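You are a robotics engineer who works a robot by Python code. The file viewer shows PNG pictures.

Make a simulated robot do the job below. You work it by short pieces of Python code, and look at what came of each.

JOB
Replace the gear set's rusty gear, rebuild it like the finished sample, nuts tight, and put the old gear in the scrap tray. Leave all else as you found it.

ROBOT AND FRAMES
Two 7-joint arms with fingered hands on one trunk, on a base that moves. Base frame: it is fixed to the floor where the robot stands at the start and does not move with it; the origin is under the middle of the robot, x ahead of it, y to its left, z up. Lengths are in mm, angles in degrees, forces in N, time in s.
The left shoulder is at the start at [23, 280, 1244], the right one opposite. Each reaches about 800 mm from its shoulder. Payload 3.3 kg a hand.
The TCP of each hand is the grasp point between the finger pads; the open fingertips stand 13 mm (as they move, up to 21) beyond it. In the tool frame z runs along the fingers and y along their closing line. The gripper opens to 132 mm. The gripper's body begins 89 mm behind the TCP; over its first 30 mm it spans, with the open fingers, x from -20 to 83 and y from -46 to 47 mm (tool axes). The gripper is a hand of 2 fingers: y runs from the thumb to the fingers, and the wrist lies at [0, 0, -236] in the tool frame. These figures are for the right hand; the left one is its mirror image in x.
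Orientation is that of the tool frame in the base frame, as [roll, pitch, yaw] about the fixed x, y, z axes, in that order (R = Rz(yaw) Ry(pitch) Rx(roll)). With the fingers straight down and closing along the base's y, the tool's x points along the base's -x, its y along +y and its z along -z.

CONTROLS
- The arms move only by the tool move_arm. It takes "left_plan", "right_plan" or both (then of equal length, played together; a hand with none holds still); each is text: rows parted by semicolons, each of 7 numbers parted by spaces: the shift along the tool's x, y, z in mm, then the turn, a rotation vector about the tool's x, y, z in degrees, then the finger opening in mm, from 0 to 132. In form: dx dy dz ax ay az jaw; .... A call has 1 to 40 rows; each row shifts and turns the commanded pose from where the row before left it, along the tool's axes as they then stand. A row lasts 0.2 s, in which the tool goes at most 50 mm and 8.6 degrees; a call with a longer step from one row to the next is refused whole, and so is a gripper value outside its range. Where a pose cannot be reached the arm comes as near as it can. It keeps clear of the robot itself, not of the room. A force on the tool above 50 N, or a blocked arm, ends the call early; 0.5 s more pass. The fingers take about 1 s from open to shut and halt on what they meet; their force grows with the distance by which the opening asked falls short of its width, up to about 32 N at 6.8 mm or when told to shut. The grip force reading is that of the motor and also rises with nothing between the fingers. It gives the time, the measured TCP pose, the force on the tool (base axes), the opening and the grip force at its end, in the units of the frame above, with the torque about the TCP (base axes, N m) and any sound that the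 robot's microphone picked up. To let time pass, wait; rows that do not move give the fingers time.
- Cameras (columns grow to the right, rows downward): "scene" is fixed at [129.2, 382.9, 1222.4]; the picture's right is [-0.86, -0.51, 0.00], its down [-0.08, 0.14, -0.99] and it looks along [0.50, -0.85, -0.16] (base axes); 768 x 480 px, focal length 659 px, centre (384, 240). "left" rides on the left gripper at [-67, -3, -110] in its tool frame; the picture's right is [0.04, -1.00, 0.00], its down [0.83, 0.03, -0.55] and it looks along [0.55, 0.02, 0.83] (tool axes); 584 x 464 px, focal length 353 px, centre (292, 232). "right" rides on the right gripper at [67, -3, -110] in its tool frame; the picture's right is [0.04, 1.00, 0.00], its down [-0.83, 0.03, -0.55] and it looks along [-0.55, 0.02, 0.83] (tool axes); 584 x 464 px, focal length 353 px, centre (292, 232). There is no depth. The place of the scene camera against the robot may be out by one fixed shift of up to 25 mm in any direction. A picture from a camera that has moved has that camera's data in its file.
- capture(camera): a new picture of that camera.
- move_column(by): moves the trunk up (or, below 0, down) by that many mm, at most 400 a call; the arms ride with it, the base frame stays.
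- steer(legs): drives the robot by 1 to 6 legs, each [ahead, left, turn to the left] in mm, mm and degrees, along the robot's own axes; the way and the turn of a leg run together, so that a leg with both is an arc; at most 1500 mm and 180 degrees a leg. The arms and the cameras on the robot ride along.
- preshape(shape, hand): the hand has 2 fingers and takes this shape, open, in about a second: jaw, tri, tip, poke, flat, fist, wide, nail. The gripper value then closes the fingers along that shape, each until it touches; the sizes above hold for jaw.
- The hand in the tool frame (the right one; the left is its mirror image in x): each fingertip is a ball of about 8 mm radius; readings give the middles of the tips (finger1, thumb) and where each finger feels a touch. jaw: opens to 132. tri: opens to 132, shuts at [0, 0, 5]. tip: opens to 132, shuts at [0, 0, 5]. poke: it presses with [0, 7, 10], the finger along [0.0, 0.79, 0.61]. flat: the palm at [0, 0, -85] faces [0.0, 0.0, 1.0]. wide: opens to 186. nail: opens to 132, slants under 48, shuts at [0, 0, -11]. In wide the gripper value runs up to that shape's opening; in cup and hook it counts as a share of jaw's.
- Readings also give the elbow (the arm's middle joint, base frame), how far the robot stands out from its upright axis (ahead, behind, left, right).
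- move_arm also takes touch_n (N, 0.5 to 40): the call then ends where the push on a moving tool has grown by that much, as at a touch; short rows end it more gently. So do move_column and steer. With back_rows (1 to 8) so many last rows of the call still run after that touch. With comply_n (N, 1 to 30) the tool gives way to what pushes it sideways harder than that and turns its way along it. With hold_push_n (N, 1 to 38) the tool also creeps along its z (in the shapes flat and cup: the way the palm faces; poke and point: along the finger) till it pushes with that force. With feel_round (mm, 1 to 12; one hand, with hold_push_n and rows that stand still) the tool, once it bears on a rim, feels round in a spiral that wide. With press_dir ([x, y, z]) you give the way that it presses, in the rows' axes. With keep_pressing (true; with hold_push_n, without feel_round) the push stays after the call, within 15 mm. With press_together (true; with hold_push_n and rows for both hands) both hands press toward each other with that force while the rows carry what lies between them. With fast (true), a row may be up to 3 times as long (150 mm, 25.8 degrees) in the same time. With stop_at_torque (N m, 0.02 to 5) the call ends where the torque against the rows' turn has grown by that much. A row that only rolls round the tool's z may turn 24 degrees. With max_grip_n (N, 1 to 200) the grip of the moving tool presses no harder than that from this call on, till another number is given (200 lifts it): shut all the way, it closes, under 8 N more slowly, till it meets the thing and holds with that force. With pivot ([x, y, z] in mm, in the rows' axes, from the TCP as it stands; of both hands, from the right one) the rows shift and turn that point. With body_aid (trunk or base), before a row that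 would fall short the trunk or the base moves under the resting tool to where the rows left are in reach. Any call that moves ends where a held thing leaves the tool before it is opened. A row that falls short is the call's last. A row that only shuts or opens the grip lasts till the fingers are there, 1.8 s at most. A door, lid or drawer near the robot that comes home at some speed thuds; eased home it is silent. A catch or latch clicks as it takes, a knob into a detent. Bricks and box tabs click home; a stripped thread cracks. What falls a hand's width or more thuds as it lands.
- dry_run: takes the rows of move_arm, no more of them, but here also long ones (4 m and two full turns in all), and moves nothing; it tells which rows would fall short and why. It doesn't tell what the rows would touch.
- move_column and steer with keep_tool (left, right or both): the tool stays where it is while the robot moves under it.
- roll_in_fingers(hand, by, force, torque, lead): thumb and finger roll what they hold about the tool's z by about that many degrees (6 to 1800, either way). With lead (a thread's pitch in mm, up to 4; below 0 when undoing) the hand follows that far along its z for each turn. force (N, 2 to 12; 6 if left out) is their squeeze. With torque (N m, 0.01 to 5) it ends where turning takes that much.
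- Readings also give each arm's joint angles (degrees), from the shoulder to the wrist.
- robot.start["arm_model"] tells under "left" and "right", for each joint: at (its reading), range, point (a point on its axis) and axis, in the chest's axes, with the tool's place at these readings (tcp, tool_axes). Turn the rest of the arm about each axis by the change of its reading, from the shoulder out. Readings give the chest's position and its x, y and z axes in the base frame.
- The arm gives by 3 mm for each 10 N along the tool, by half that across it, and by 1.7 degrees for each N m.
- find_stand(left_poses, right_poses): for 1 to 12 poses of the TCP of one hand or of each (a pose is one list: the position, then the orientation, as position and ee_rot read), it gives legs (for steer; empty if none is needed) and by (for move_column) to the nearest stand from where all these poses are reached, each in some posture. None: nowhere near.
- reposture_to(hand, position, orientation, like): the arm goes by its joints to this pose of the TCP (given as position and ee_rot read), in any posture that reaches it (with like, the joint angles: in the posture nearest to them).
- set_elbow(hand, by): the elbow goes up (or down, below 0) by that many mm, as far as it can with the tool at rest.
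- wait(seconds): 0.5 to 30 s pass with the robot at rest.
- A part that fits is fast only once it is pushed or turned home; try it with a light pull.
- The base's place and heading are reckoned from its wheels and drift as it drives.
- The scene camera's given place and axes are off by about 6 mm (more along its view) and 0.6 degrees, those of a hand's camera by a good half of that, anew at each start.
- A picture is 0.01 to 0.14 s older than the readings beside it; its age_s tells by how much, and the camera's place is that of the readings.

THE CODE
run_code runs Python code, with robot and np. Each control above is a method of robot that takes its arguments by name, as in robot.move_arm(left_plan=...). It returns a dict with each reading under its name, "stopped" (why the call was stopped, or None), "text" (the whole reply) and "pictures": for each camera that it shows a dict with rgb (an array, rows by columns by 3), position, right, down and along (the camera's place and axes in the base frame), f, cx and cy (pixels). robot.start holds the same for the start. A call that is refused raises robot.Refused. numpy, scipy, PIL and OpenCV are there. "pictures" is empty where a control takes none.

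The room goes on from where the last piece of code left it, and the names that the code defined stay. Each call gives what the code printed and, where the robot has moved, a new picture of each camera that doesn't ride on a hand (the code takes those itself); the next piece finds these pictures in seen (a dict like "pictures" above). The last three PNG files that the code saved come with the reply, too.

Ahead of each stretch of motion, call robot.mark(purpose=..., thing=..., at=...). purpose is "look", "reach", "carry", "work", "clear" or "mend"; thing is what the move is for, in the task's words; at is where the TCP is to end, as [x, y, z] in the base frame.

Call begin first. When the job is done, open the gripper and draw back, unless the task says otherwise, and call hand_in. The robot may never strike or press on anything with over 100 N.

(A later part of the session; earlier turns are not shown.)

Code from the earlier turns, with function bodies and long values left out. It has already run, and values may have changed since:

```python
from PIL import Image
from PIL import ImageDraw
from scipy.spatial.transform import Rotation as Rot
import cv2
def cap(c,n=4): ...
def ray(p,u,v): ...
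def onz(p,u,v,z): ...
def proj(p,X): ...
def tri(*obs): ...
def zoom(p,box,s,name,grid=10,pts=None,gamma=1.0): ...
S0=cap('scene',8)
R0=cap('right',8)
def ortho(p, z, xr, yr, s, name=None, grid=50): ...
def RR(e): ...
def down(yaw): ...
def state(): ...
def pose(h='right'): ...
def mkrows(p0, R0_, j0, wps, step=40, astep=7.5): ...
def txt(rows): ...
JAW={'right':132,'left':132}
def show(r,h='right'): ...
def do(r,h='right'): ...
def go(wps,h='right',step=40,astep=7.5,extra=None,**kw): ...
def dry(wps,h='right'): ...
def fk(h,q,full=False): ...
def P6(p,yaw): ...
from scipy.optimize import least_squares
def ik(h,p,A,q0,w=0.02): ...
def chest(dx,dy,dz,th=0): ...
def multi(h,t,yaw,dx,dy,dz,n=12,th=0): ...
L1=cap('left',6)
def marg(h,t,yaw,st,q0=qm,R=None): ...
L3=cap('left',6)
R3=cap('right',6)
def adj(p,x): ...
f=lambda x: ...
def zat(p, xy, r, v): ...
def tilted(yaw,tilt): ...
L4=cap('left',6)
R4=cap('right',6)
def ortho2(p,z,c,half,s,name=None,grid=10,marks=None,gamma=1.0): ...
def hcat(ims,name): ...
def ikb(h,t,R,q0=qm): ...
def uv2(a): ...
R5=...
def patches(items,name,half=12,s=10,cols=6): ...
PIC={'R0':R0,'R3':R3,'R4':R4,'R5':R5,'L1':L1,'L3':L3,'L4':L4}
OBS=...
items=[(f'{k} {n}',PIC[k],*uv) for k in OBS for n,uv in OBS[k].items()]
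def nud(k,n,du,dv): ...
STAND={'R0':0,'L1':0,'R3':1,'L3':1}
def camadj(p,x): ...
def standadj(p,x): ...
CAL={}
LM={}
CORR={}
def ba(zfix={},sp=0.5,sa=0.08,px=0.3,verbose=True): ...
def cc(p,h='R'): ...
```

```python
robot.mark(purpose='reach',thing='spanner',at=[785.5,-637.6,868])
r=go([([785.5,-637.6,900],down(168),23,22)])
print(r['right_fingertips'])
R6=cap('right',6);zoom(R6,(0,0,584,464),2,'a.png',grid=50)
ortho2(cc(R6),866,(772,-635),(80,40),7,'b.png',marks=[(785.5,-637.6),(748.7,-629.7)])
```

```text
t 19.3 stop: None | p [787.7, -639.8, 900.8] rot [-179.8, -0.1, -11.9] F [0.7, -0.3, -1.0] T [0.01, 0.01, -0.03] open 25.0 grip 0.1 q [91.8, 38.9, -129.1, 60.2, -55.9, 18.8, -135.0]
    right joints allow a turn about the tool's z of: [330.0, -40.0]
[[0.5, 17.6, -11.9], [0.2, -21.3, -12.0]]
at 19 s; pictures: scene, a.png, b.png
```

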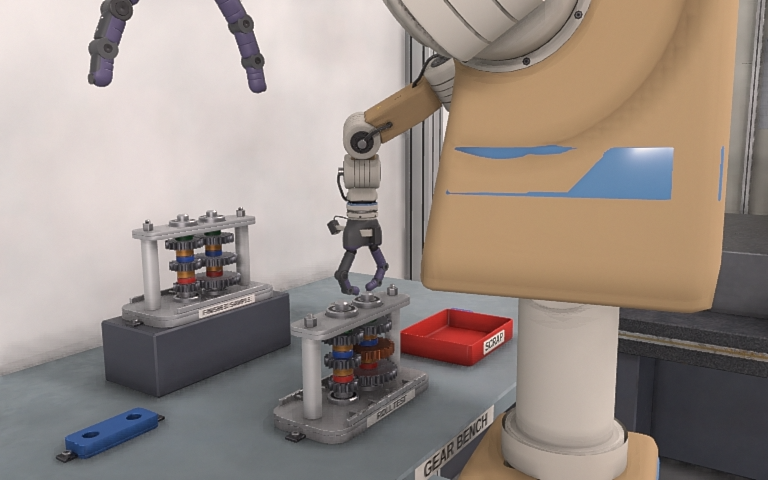

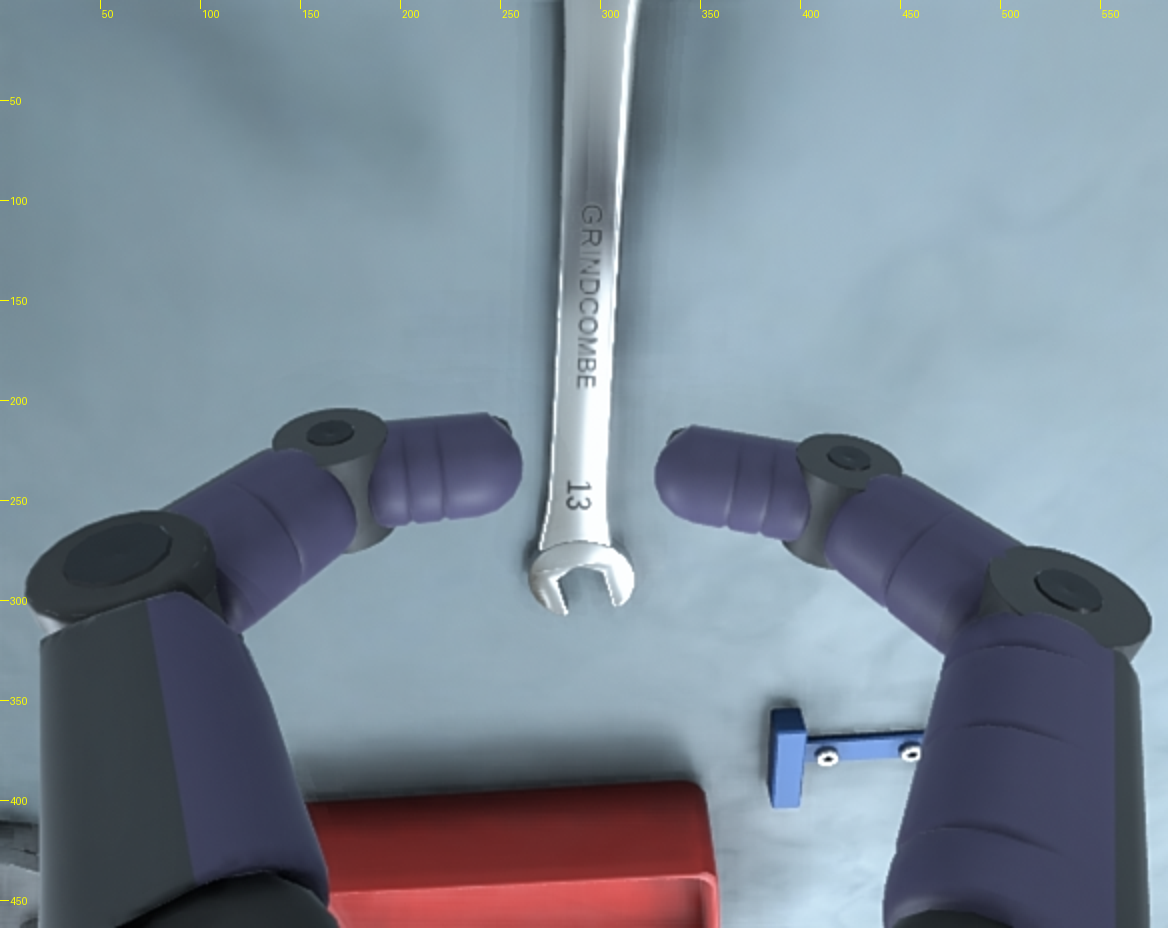

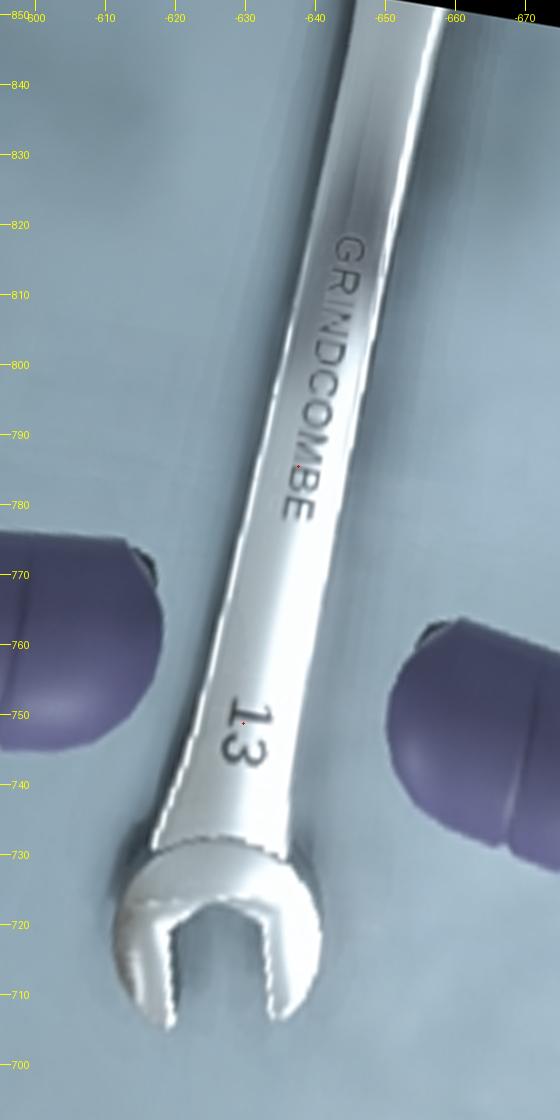

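```python
p,R=pose()
r=go([([p[0]-1,p[1]+0.2,872],down(168),23,14),([p[0]-1,p[1]+0.2,850],None,23,2.5)],touch_n=3)
print(r['right_fingertips'])
R7=cap('right',6);zoom(R7,(150,100,440,400),4,'a.png',grid=20)
```

```text
t 22.6 stop: stopped in row 11 (right hand): the force on the tool changed by as much as was asked; the commanded pose now lies on the row's line, as far along as the tool got | p [787.3, -638.0, 856.8] rot [179.7, -0.3, -11.9] F [-0.9, -0.5, 1.4] T [0.03, 0.03, -0.02] open 23.2 grip 0.1 q [84.4, 35.1, -129.5, 52.9, -50.7, 19.5, -135.1]
    right joints allow a turn about the tool's z of: [360.0, -50.0] / stopped in row 11 (right hand): the force on the tool changed by as much as was asked; the commanded pose now lies on the row's line, as far along as the tool got
[[0.4, 20.3, -11.0], [0.2, -19.3, -12.2]]
at 23 s; pictures: scene, a.png
```

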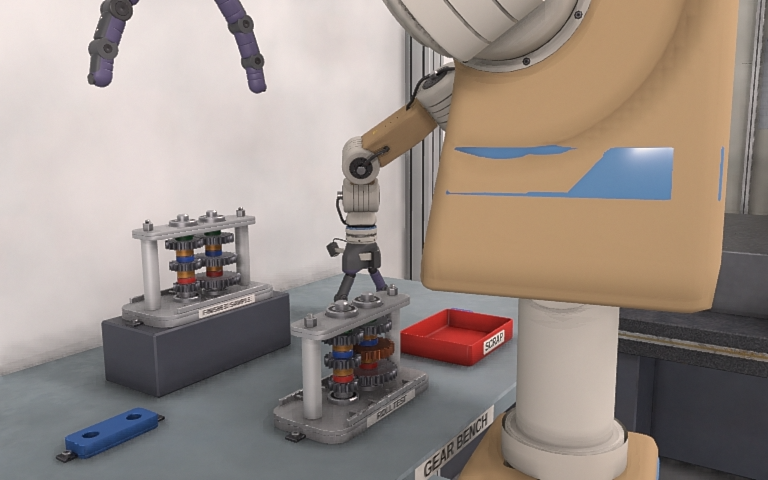

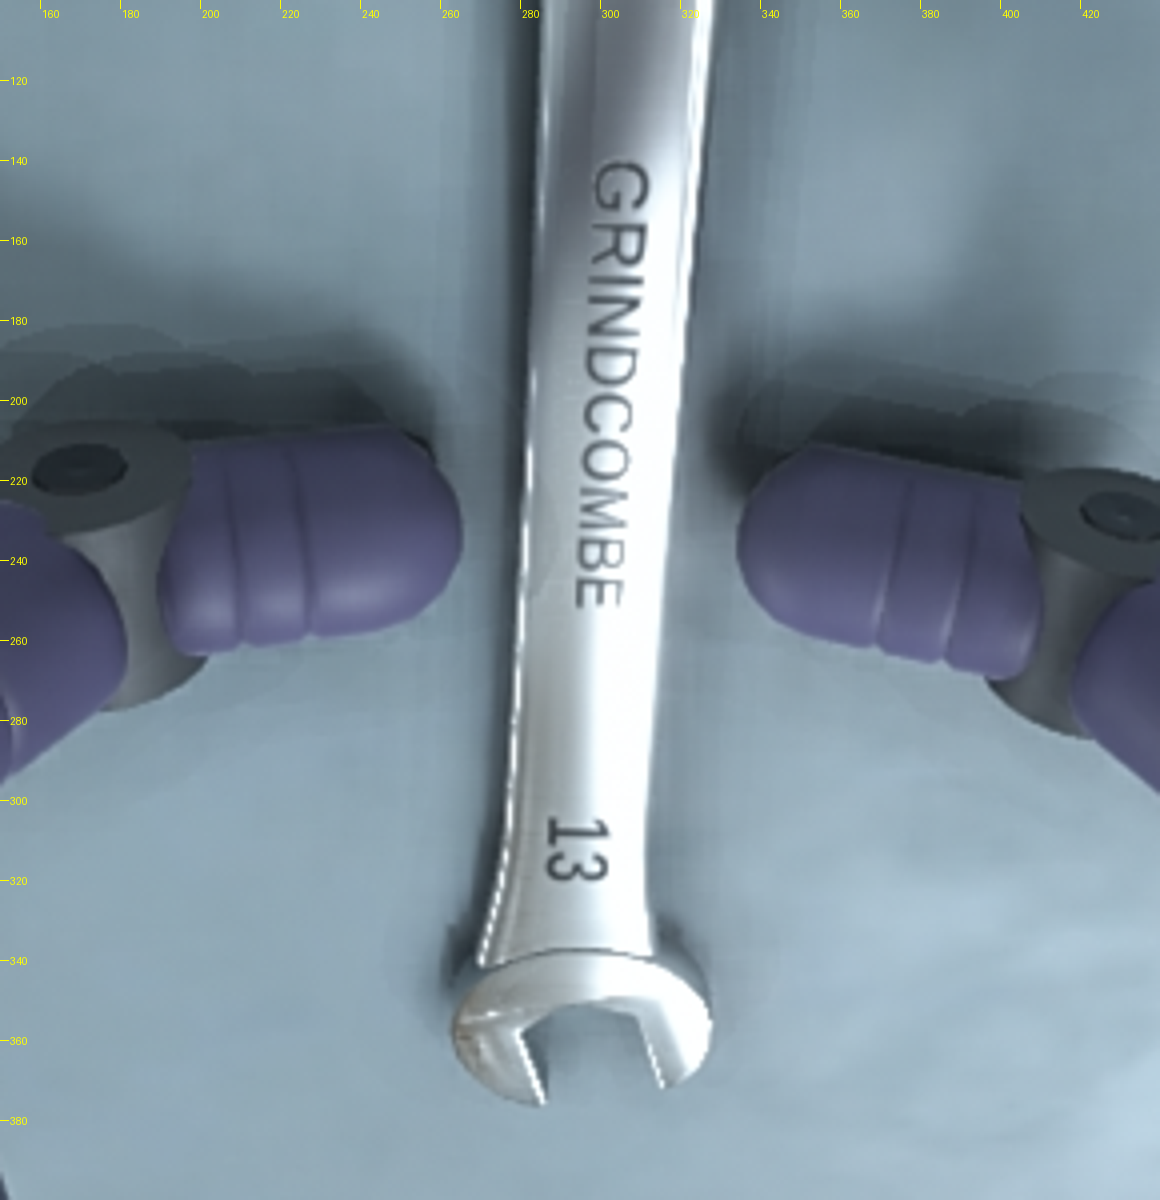

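```python
WPICK=pose()
def still(j,n=1): return [[0,0,0,0,0,0,j]]*n
def raw(rows,h='right',**kw):
    r=robot.move_arm(**{h+'_plan':txt(rows)},**kw);JAW[h]=rows[-1][6];return do(r,h)
def tips(r,h='right'): print({k:v for k,v in r.items() if k.startswith(h) and ('finger' in k or 'touch' in k)})
r=raw(still(0,2),max_grip_n=5,hold_push_n=3);tips(r)
R8=cap('right',6);zoom(R8,(150,100,440,400),4,'a.png',grid=20)
```

```text
t 23.8 stop: None | p [787.7, -638.0, 856.1] rot [179.7, -0.3, -11.9] F [0.3, -0.3, 2.0] T [0.01, 0.0, 0.01] open 10.7 grip 5.3 q [84.2, 35.0, -129.5, 52.6, -50.6, 19.6, -135.1]
    right joints allow a turn about the tool's z of: [360.0, -50.0]
{'right_fingertips': [[-0.3, 11.5, -11.9], [0.0, -14.0, -12.3]], 'right_touch': [[-0.2, 5.9, -9.2], [0.3, -8.0, -7.5]]}
at 24 s; pictures: scene, a.png
```

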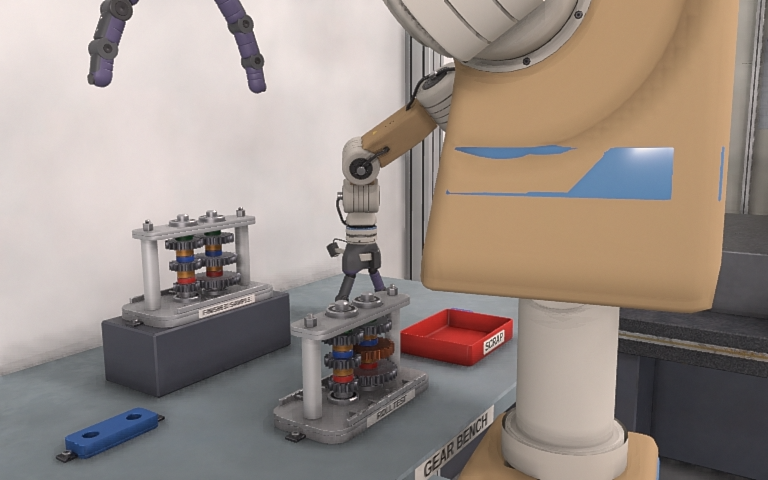

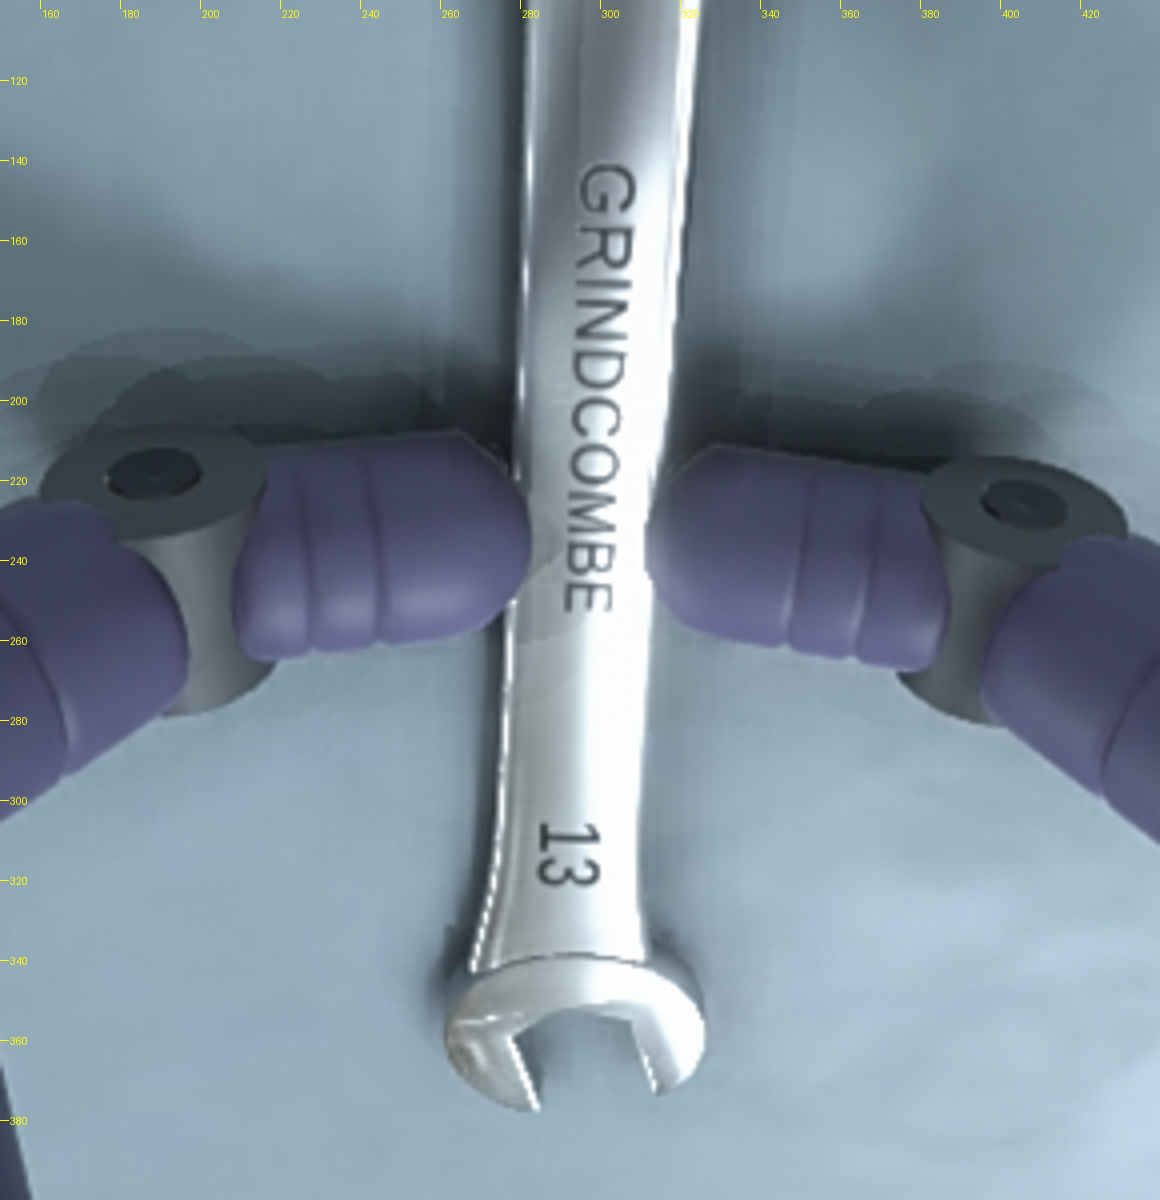

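```python
robot.mark(purpose='carry',thing='spanner',at=[787,-638,888])
WPICK=pose()
r=raw(still(0,2)+[[0,0,-8,0,0,0,0]]*4,max_grip_n=25);tips(r)
R9=cap('right',6);zoom(R9,(150,100,440,400),4,'a.png',grid=20)
```

```text
t 26.2 stop: None | p [784.7, -638.3, 887.6] rot [179.7, -0.3, -11.9] F [-1.1, 0.2, -1.0] T [-0.02, 0.01, -0.01] open 4.9 grip 18.6 q [88.0, 38.7, -124.5, 58.1, -57.3, 16.0, -137.0]
    right joints allow a turn about the tool's z of: [340.0, -50.0]
{'right_fingertips': [[0.8, 10.2, -11.2], [-0.2, -13.1, -9.3]], 'right_touch': [[0.1, 3.9, -6.0], [-1.2, -8.1, -2.8]]}
at 26 s; pictures: scene, a.png
```

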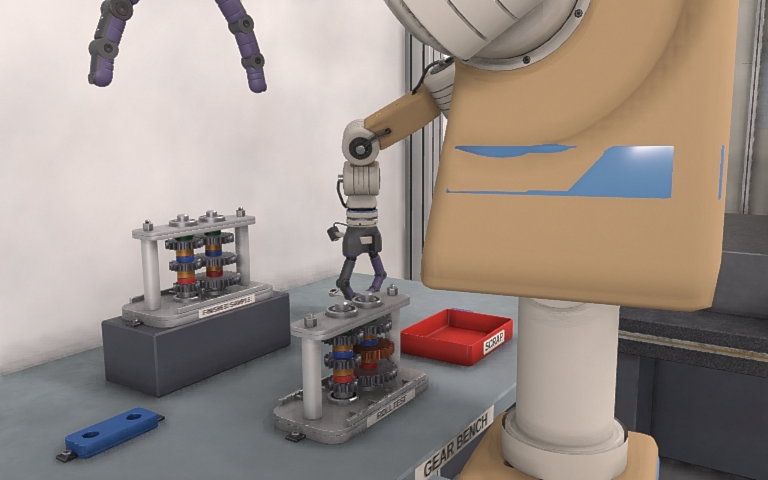

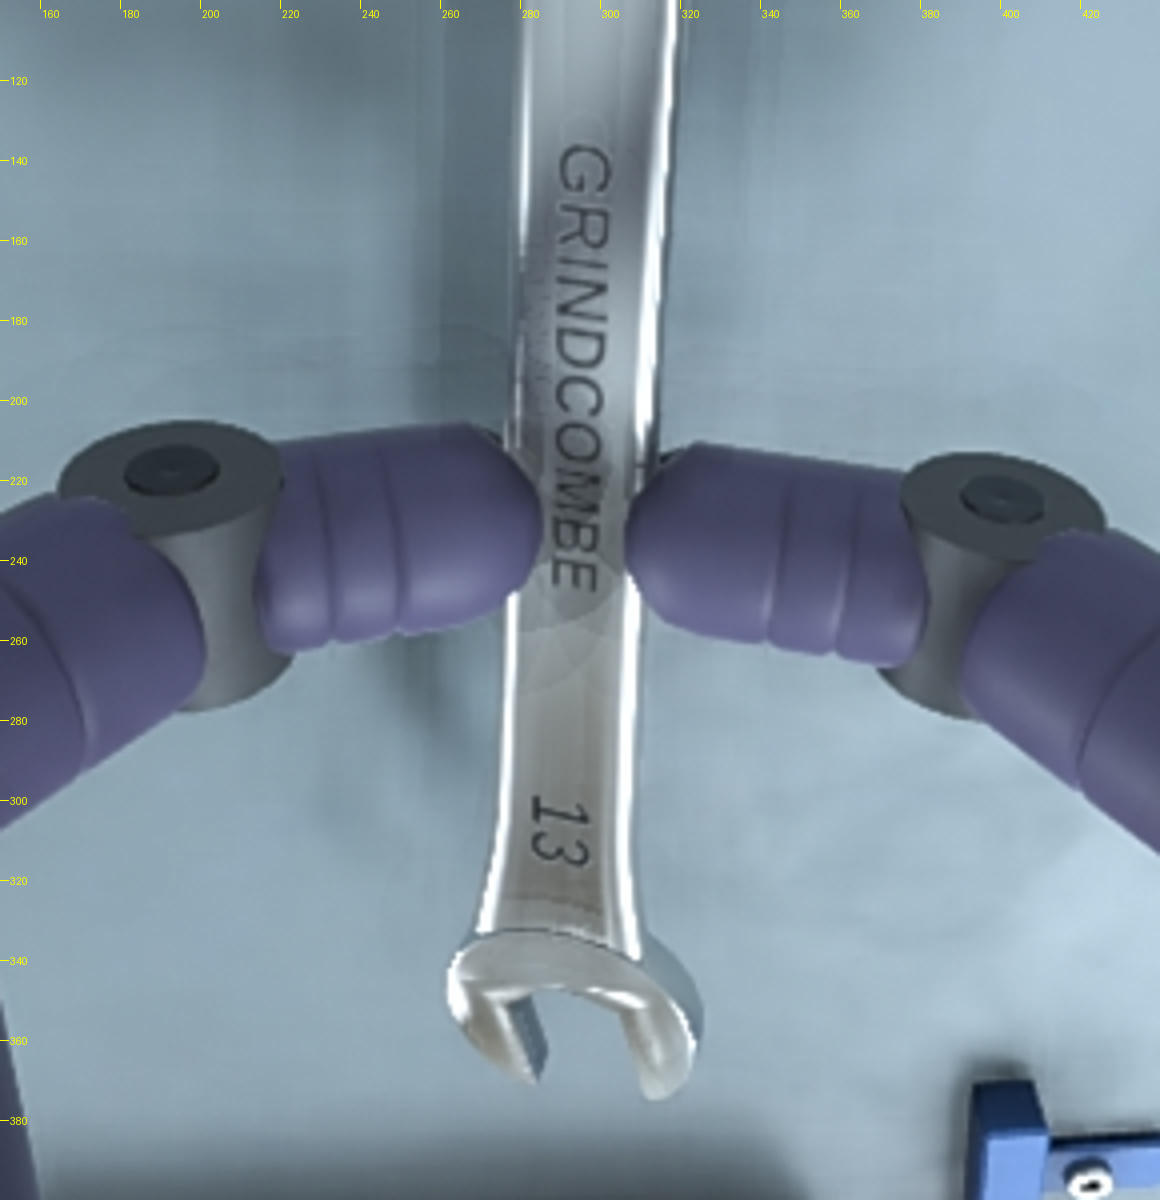

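```python
zoom(R5,(325,225,455,315),9,'a.png');zoom(R4,(75,20,195,105),9,'b.png')
zoom(R9,(330,330,500,464),7,'c.png')
```

```text
at 26 s; pictures: a.png, b.png, c.png
```

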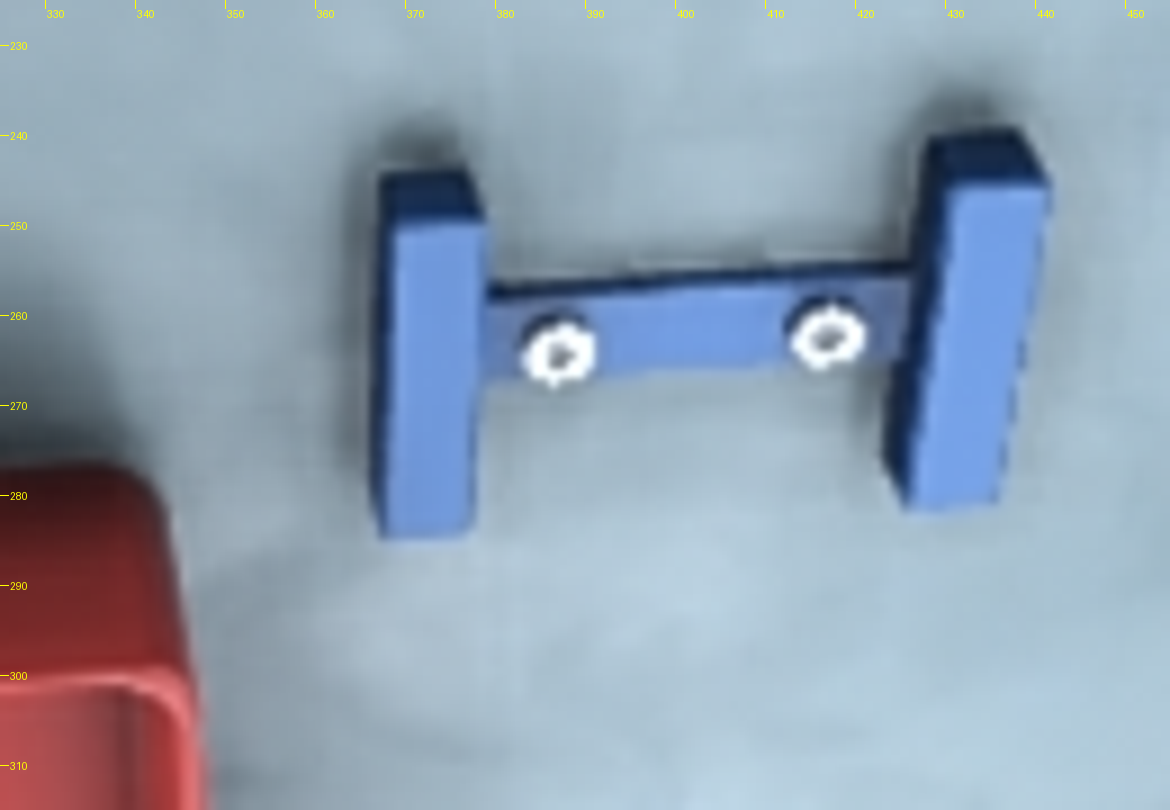

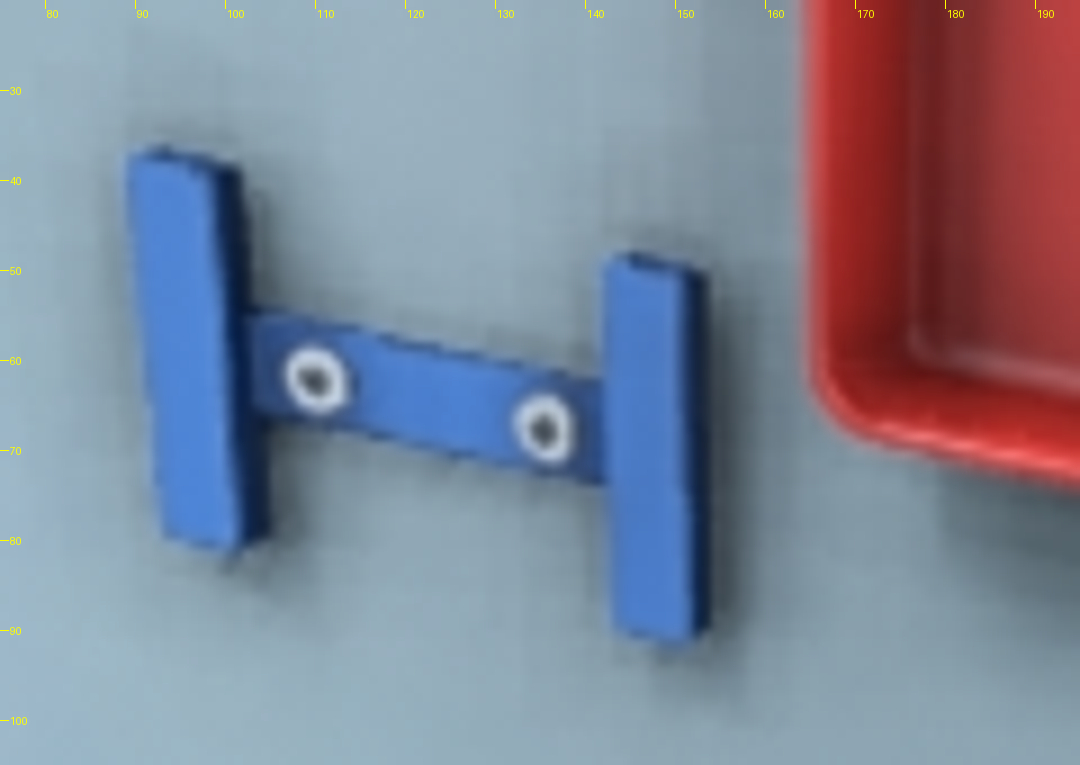

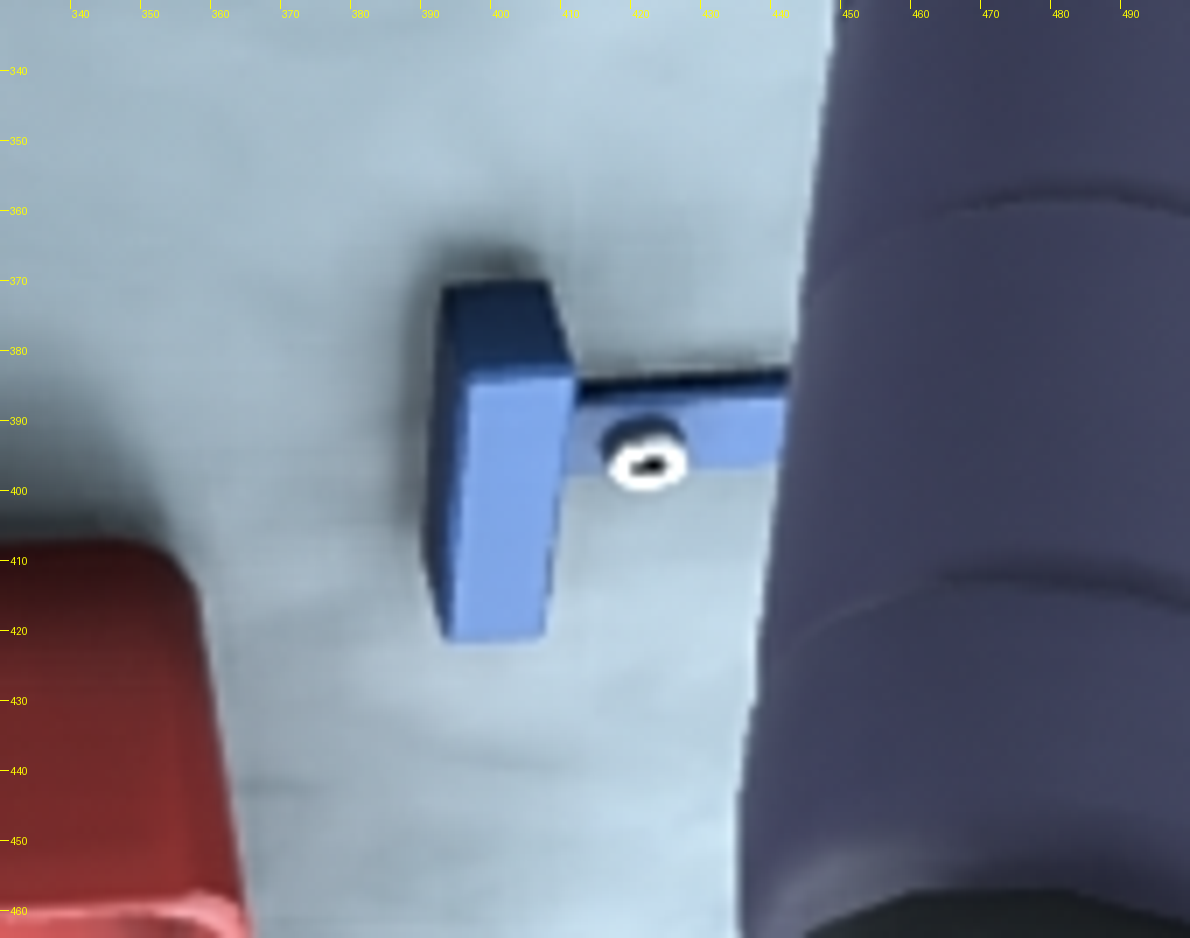

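```python
PIC.update(R6=R6,R7=R7,R9=R9)
OBS['R5'].update(b1=(368.8,250),b2=(367.3,284.8),b3=(441.5,245.2),b4=(435.6,281))
OBS['R4'].update(b1=(151.3,91.3),b2=(150.3,50.3),b3=(93,79.3),b4=(89.3,37))
OBS['R9']={'rs1':(422.4,396.3),'b1':(396.7,384.4),'b2':(393.7,421.5)}
OBS['R6']={'rs1':(413.7,378.7),'rs2':(455.3,376.4),'w13':(289.7,247.7)}
OBS['R7']={'w13':(294.3,312.3)}
patches([(f'{k} {n}',PIC[k],*uv) for k in ['R6','R7','R9'] for n,uv in OBS[k].items()],'a.png')
ba()
print('tray corner',onz(cc(R5),340,277,860),onz(cc(R5),343,285,860),tri((cc(R5),345,301.5),(cc(R4),167.5,67)))
print('tray other',tri((cc(R5),171,313),(cc(R4),320,97)))
```

```text
cost 25.7
{'R': array([-1.61, -0.28, -1.97, -0.19, -0.62, -0.31]), 'L': array([-0.38,  0.35,  1.68, -0.04,  0.17, -0.02]), 'S': array([ -9.15,   7.62, -18.52,  -0.53,   0.35,   0.08])}
sig [0.97 1.55 1.97 0.13 0.16 0.17 2.15 1.96 2.21 0.12 0.17 0.18]
drift [[-1.41 -1.46  0.37]
 [ 1.27 -0.1   0.37]]
b1 [ 647.9 -677.3  870. ] [0.8 0.6 2.4]
b2 [ 604.4 -675.   869.5] [0.8 0.7 2.4]
b3 [ 644.5 -742.5  870.2] [0.9 0.8 2.5]
b4 [ 601.  -740.2  869.7] [1.  0.8 2.5]
bsA [769.9  -2.6 865.9] [2.6 2.1 4.6]
bsB [ 764.5 -117.6  863.1] [2.5 1.7 4.9]
clL [ 579.7 -164.2  867.3] [1.5 1.4 2.8]
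clR [ 566.2 -405.1  867.8] [0.9 0.8 2.8]
hA [767.8 -31.4 875.1] [2.  1.9 3. ]
hB [764.3 -87.5 875.7] [1.9 1.7 2.9]
new [833.7 133.1 879.5] [2.7 2.7 3.3]
ring [ 866.2 -655.2  868.2] [1.8 1.1 3.2]
rs1 [ 625.4 -694.7  865.9] [0.8 0.7 2.4]
rs2 [ 623.9 -722.6  866. ] [0.9 0.7 2.4]
sclL [ 869.2 -180.3  957.4] [3.4 1.9 4.6]
sclR [ 859.8 -419.6  953.9] [3.2 1.3 3.8]
shL [ 574.8 -257.1 1003.1] [1.2 1.1 2.5]
shR [ 571.7 -312.  1003.4] [1.  0.9 2.5]
sshL [ 865.1 -273.5 1092.5] [1.9 1.4 2.7]
sshR [ 861.3 -328.  1092.7] [1.6 1.1 2.6]
studL [ 578.  -196.6 1001.8] [1.3 1.3 2.5]
studR [ 568.  -372.7 1002.1] [0.9 0.8 2.5]
w13 [ 748.5 -629.9  865.8] [0.6 0.5 2.5]
R0 rms 0.15 pn [-0.03  0.07 -0.2   0.01  0.   -0.02]
L1 rms 0.09 pn [ 0.02 -0.03  0.08  0.01 -0.   -0.  ]
L3 rms 0.16 pn [ 0.1  -0.03  0.08 -0.02  0.03 -0.02]
R3 rms 0.06 pn [-0.08 -0.02 -0.04  0.01 -0.02  0.01]
R4 rms 0.11 pn [ 0.09 -0.02  0.12 -0.05 -0.01 -0.01]
R5 rms 0.17 pn [ 0.32  0.11  0.13 -0.01  0.03 -0.02]
L4 rms 0.15 pn [-0.12  0.07 -0.12  0.   -0.02  0.03]
S0 rms 0.22 pn [-0.01  0.01 -0.02 -0.01  0.01  0.  ]
R9 rms 0.08 pn [ 0.12 -0.14  0.02  0.02  0.01 -0.  ]
R6 rms 0.11 pn [-0.28 -0.59  0.04  0.04 -0.03  0.03]
R7 rms 0.06 pn [-0.19  0.57 -0.12 -0.03 -0.01  0.  ]
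tray corner [ 610.4 -648.6  860. ] [ 599.2 -650.8  860. ] (array([ 612.8, -649.4,  896.5]), [0.4, 0.4])
tray other (array([ 618.7, -484. ,  895.3]), [0.4, 0.4])
at 26 s; pictures: a.png
```

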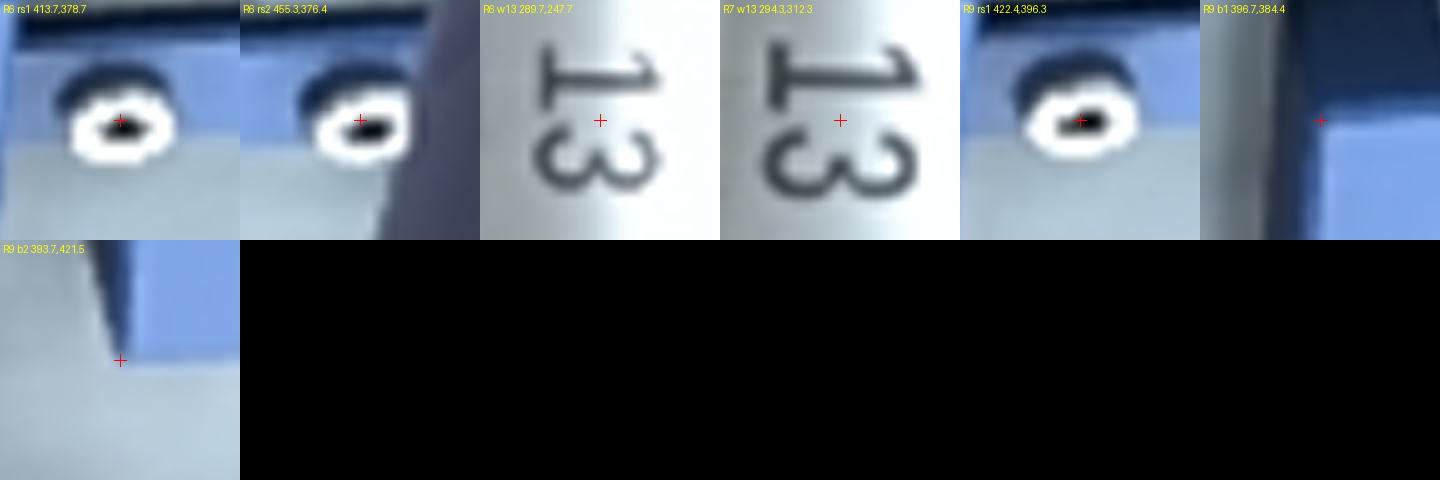

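```python
robot.mark(purpose='carry',thing='spanner',at=[627,-709,871])
r=go([([627,-709,893],down(77),0)],step=20,astep=7,max_grip_n=10);tips(r)
R10=cap('right',4);zoom(R10,(0,0,584,464),2,'a.png',grid=50)
```

```text
t 29.7 stop: None | p [627.4, -707.9, 893.7] rot [179.9, -0.3, -103.2] F [-0.2, -0.6, 0.1] T [0.04, 0.01, 0.05] open 5.3 grip 4.4 q [80.4, 76.0, -106.4, 99.9, -64.8, -6.9, -47.8]
    right joints allow a turn about the tool's z of: [220.0, -120.0]
{'right_fingertips': [[0.2, 11.7, -8.6], [0.0, -11.8, -11.7]], 'right_touch': [[-0.4, 7.5, -3.2], [-0.3, -6.1, -4.2]]}
at 30 s; pictures: scene, a.png
```

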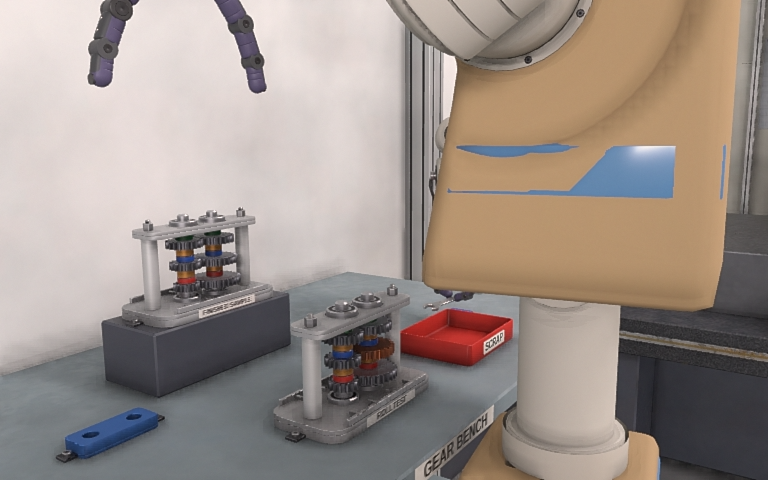

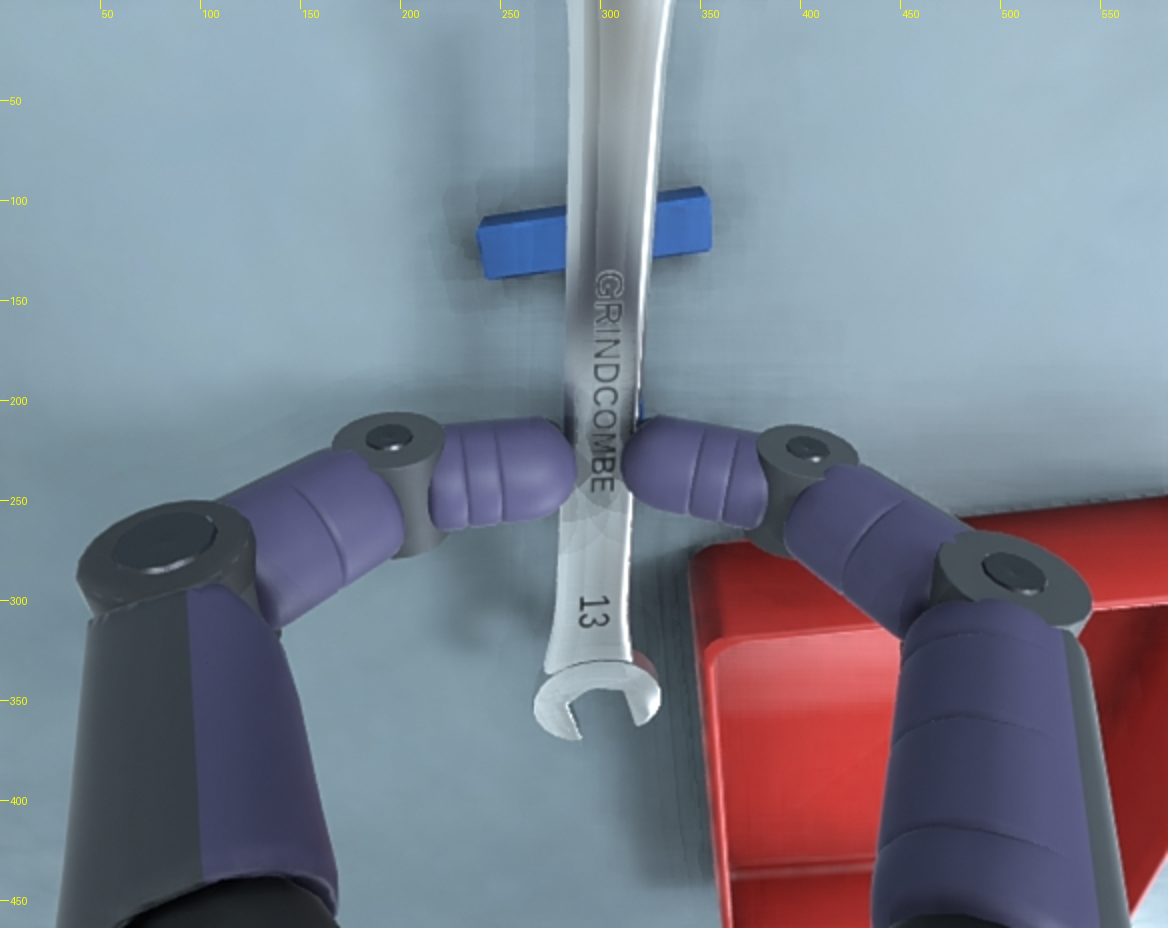

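```python
p,R=pose()
r=go([([p[0],p[1],878],None,0,8),([p[0],p[1],866],None,0,1.5)],touch_n=2);tips(r)
R11=cap('right',4);zoom(R11,(150,50,440,400),3,'a.png',grid=20)
```

```text
t 32.4 stop: stopped in row 10 (right hand): the force on the tool changed by as much as was asked; the commanded pose now lies on the row's line, as far along as the tool got | p [627.6, -706.6, 868.8] rot [180.0, -0.1, -103.1] F [0.5, -1.0, -1.2] T [0.01, -0.03, 0.0] open 6.4 grip 9.7 q [76.3, 73.8, -107.5, 96.6, -59.7, -7.5, -49.2]
    right joints allow a turn about the tool's z of: [220.0, -120.0] / stopped in row 10 (right hand): the force on the tool changed by as much as was asked; the commanded pose now lies on the row's line, as far along as the tool got
{'right_fingertips': [[-0.8, 10.0, -11.2], [0.7, -13.1, -10.9]], 'right_touch': [[-2.3, 5.5, -5.4], [-1.3, -8.0, -2.4]]}
at 32 s; pictures: scene, a.png
```

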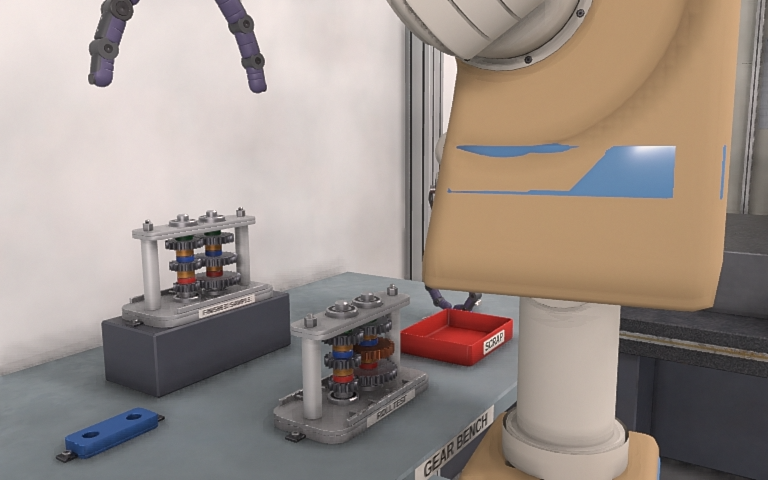

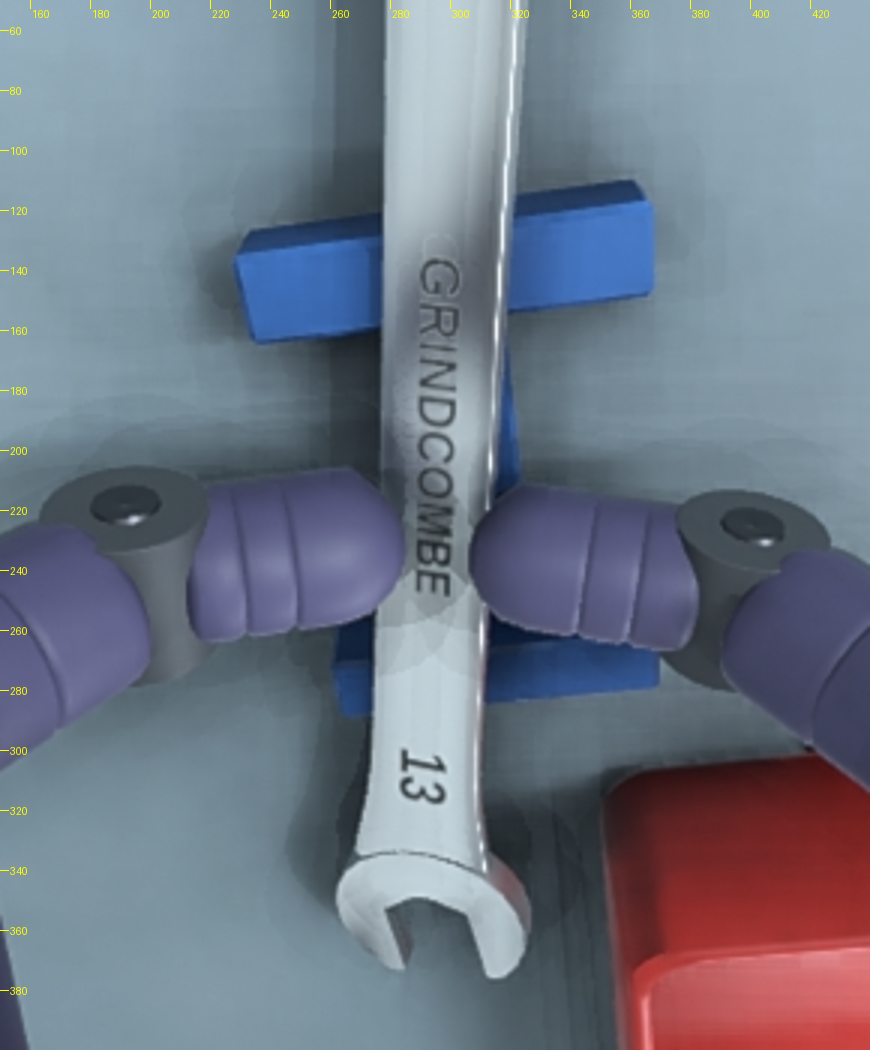

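```python
robot.mark(purpose='reach',thing='spanner',at=[627,-708,876])
r=raw(still(26,1)+[[0,0,-13,0,0,0,26]]*2,max_grip_n=200)
r=do(robot.preshape(shape='jaw',hand='right'));JAW['right']=132;tips(r)
R12=cap('right',6);zoom(R12,(150,0,440,400),3,'a.png',grid=20)
ortho2(cc(R12),875,(630,-700),(40,85),7,'b.png',marks=[pose()[0]])
```

```text
t 34.3 stop: None | p [627.0, -707.4, 893.7] rot [180.0, -0.1, -103.1] F [-0.8, -0.9, -0.6] T [0.0, 0.02, 0.01] open 26.1 grip 0.0 q [79.6, 76.0, -105.4, 99.9, -65.0, -7.1, -47.9]
    right joints allow a turn about the tool's z of: [220.0, -120.0]
t 35.2 stop: None | p [627.4, -707.3, 894.2] rot [180.0, -0.1, -103.1] F [0.7, -0.9, -0.2] T [-0.03, 0.01, 0.05] open 125.6 grip 0.0 q [79.7, 75.9, -105.4, 99.9, -65.2, -7.0, -47.8]
{'right_fingertips': [[0.2, 73.7, 4.7], [0.8, -71.5, 5.2]]}
at 35 s; pictures: scene, a.png, b.png
```

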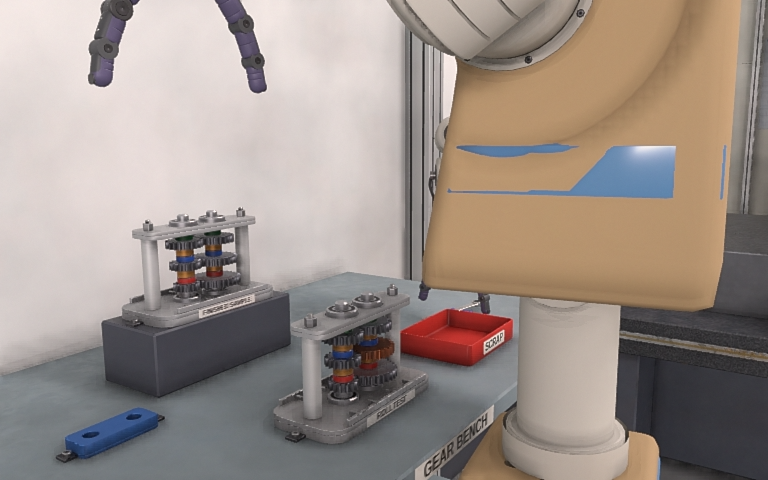

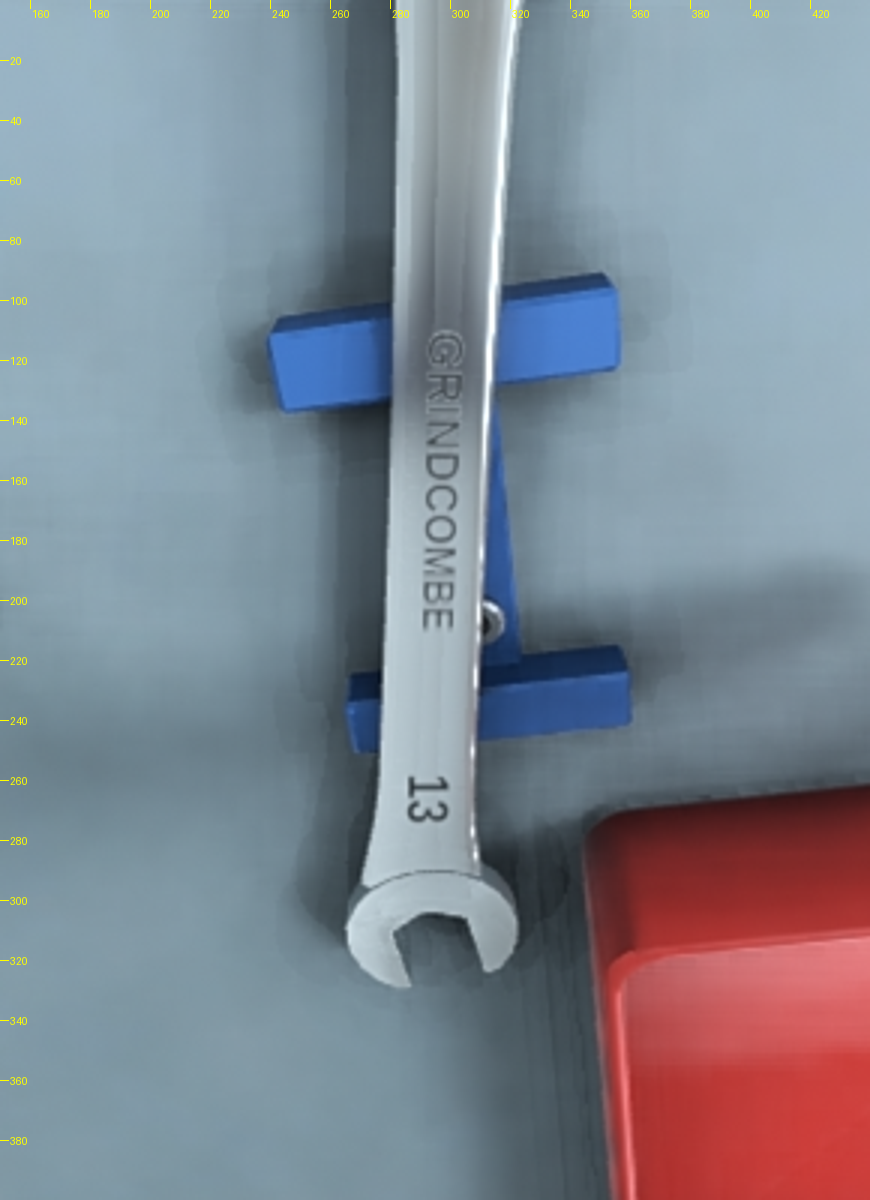

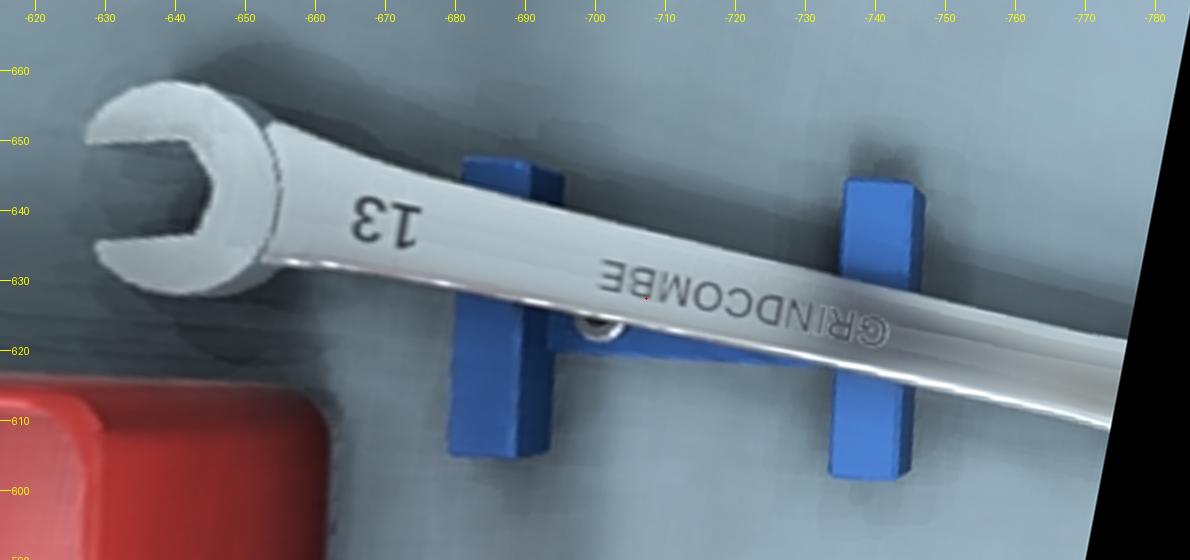

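```python
r=go([([628.7,-710.5,892],down(77.3),60),([628.7,-710.5,889],None,28),([628.7,-710.5,884],None,28,2.5)]);tips(r)
R13=cap('right',4);zoom(R13,(150,50,440,400),3,'a.png',grid=20)
```

```text
t 36.6 stop: None | p [628.1, -709.9, 884.8] rot [180.0, -0.1, -103.1] F [-0.1, 0.3, 0.1] T [0.01, 0.02, -0.01] open 71.2 grip 0.2 q [78.1, 75.2, -105.9, 98.0, -63.1, -7.0, -49.0]
    right joints allow a turn about the tool's z of: [220.0, -120.0]
{'right_fingertips': [[-0.8, 36.6, 4.0], [0.0, -46.9, 4.9]]}
at 37 s; pictures: scene, a.png
```

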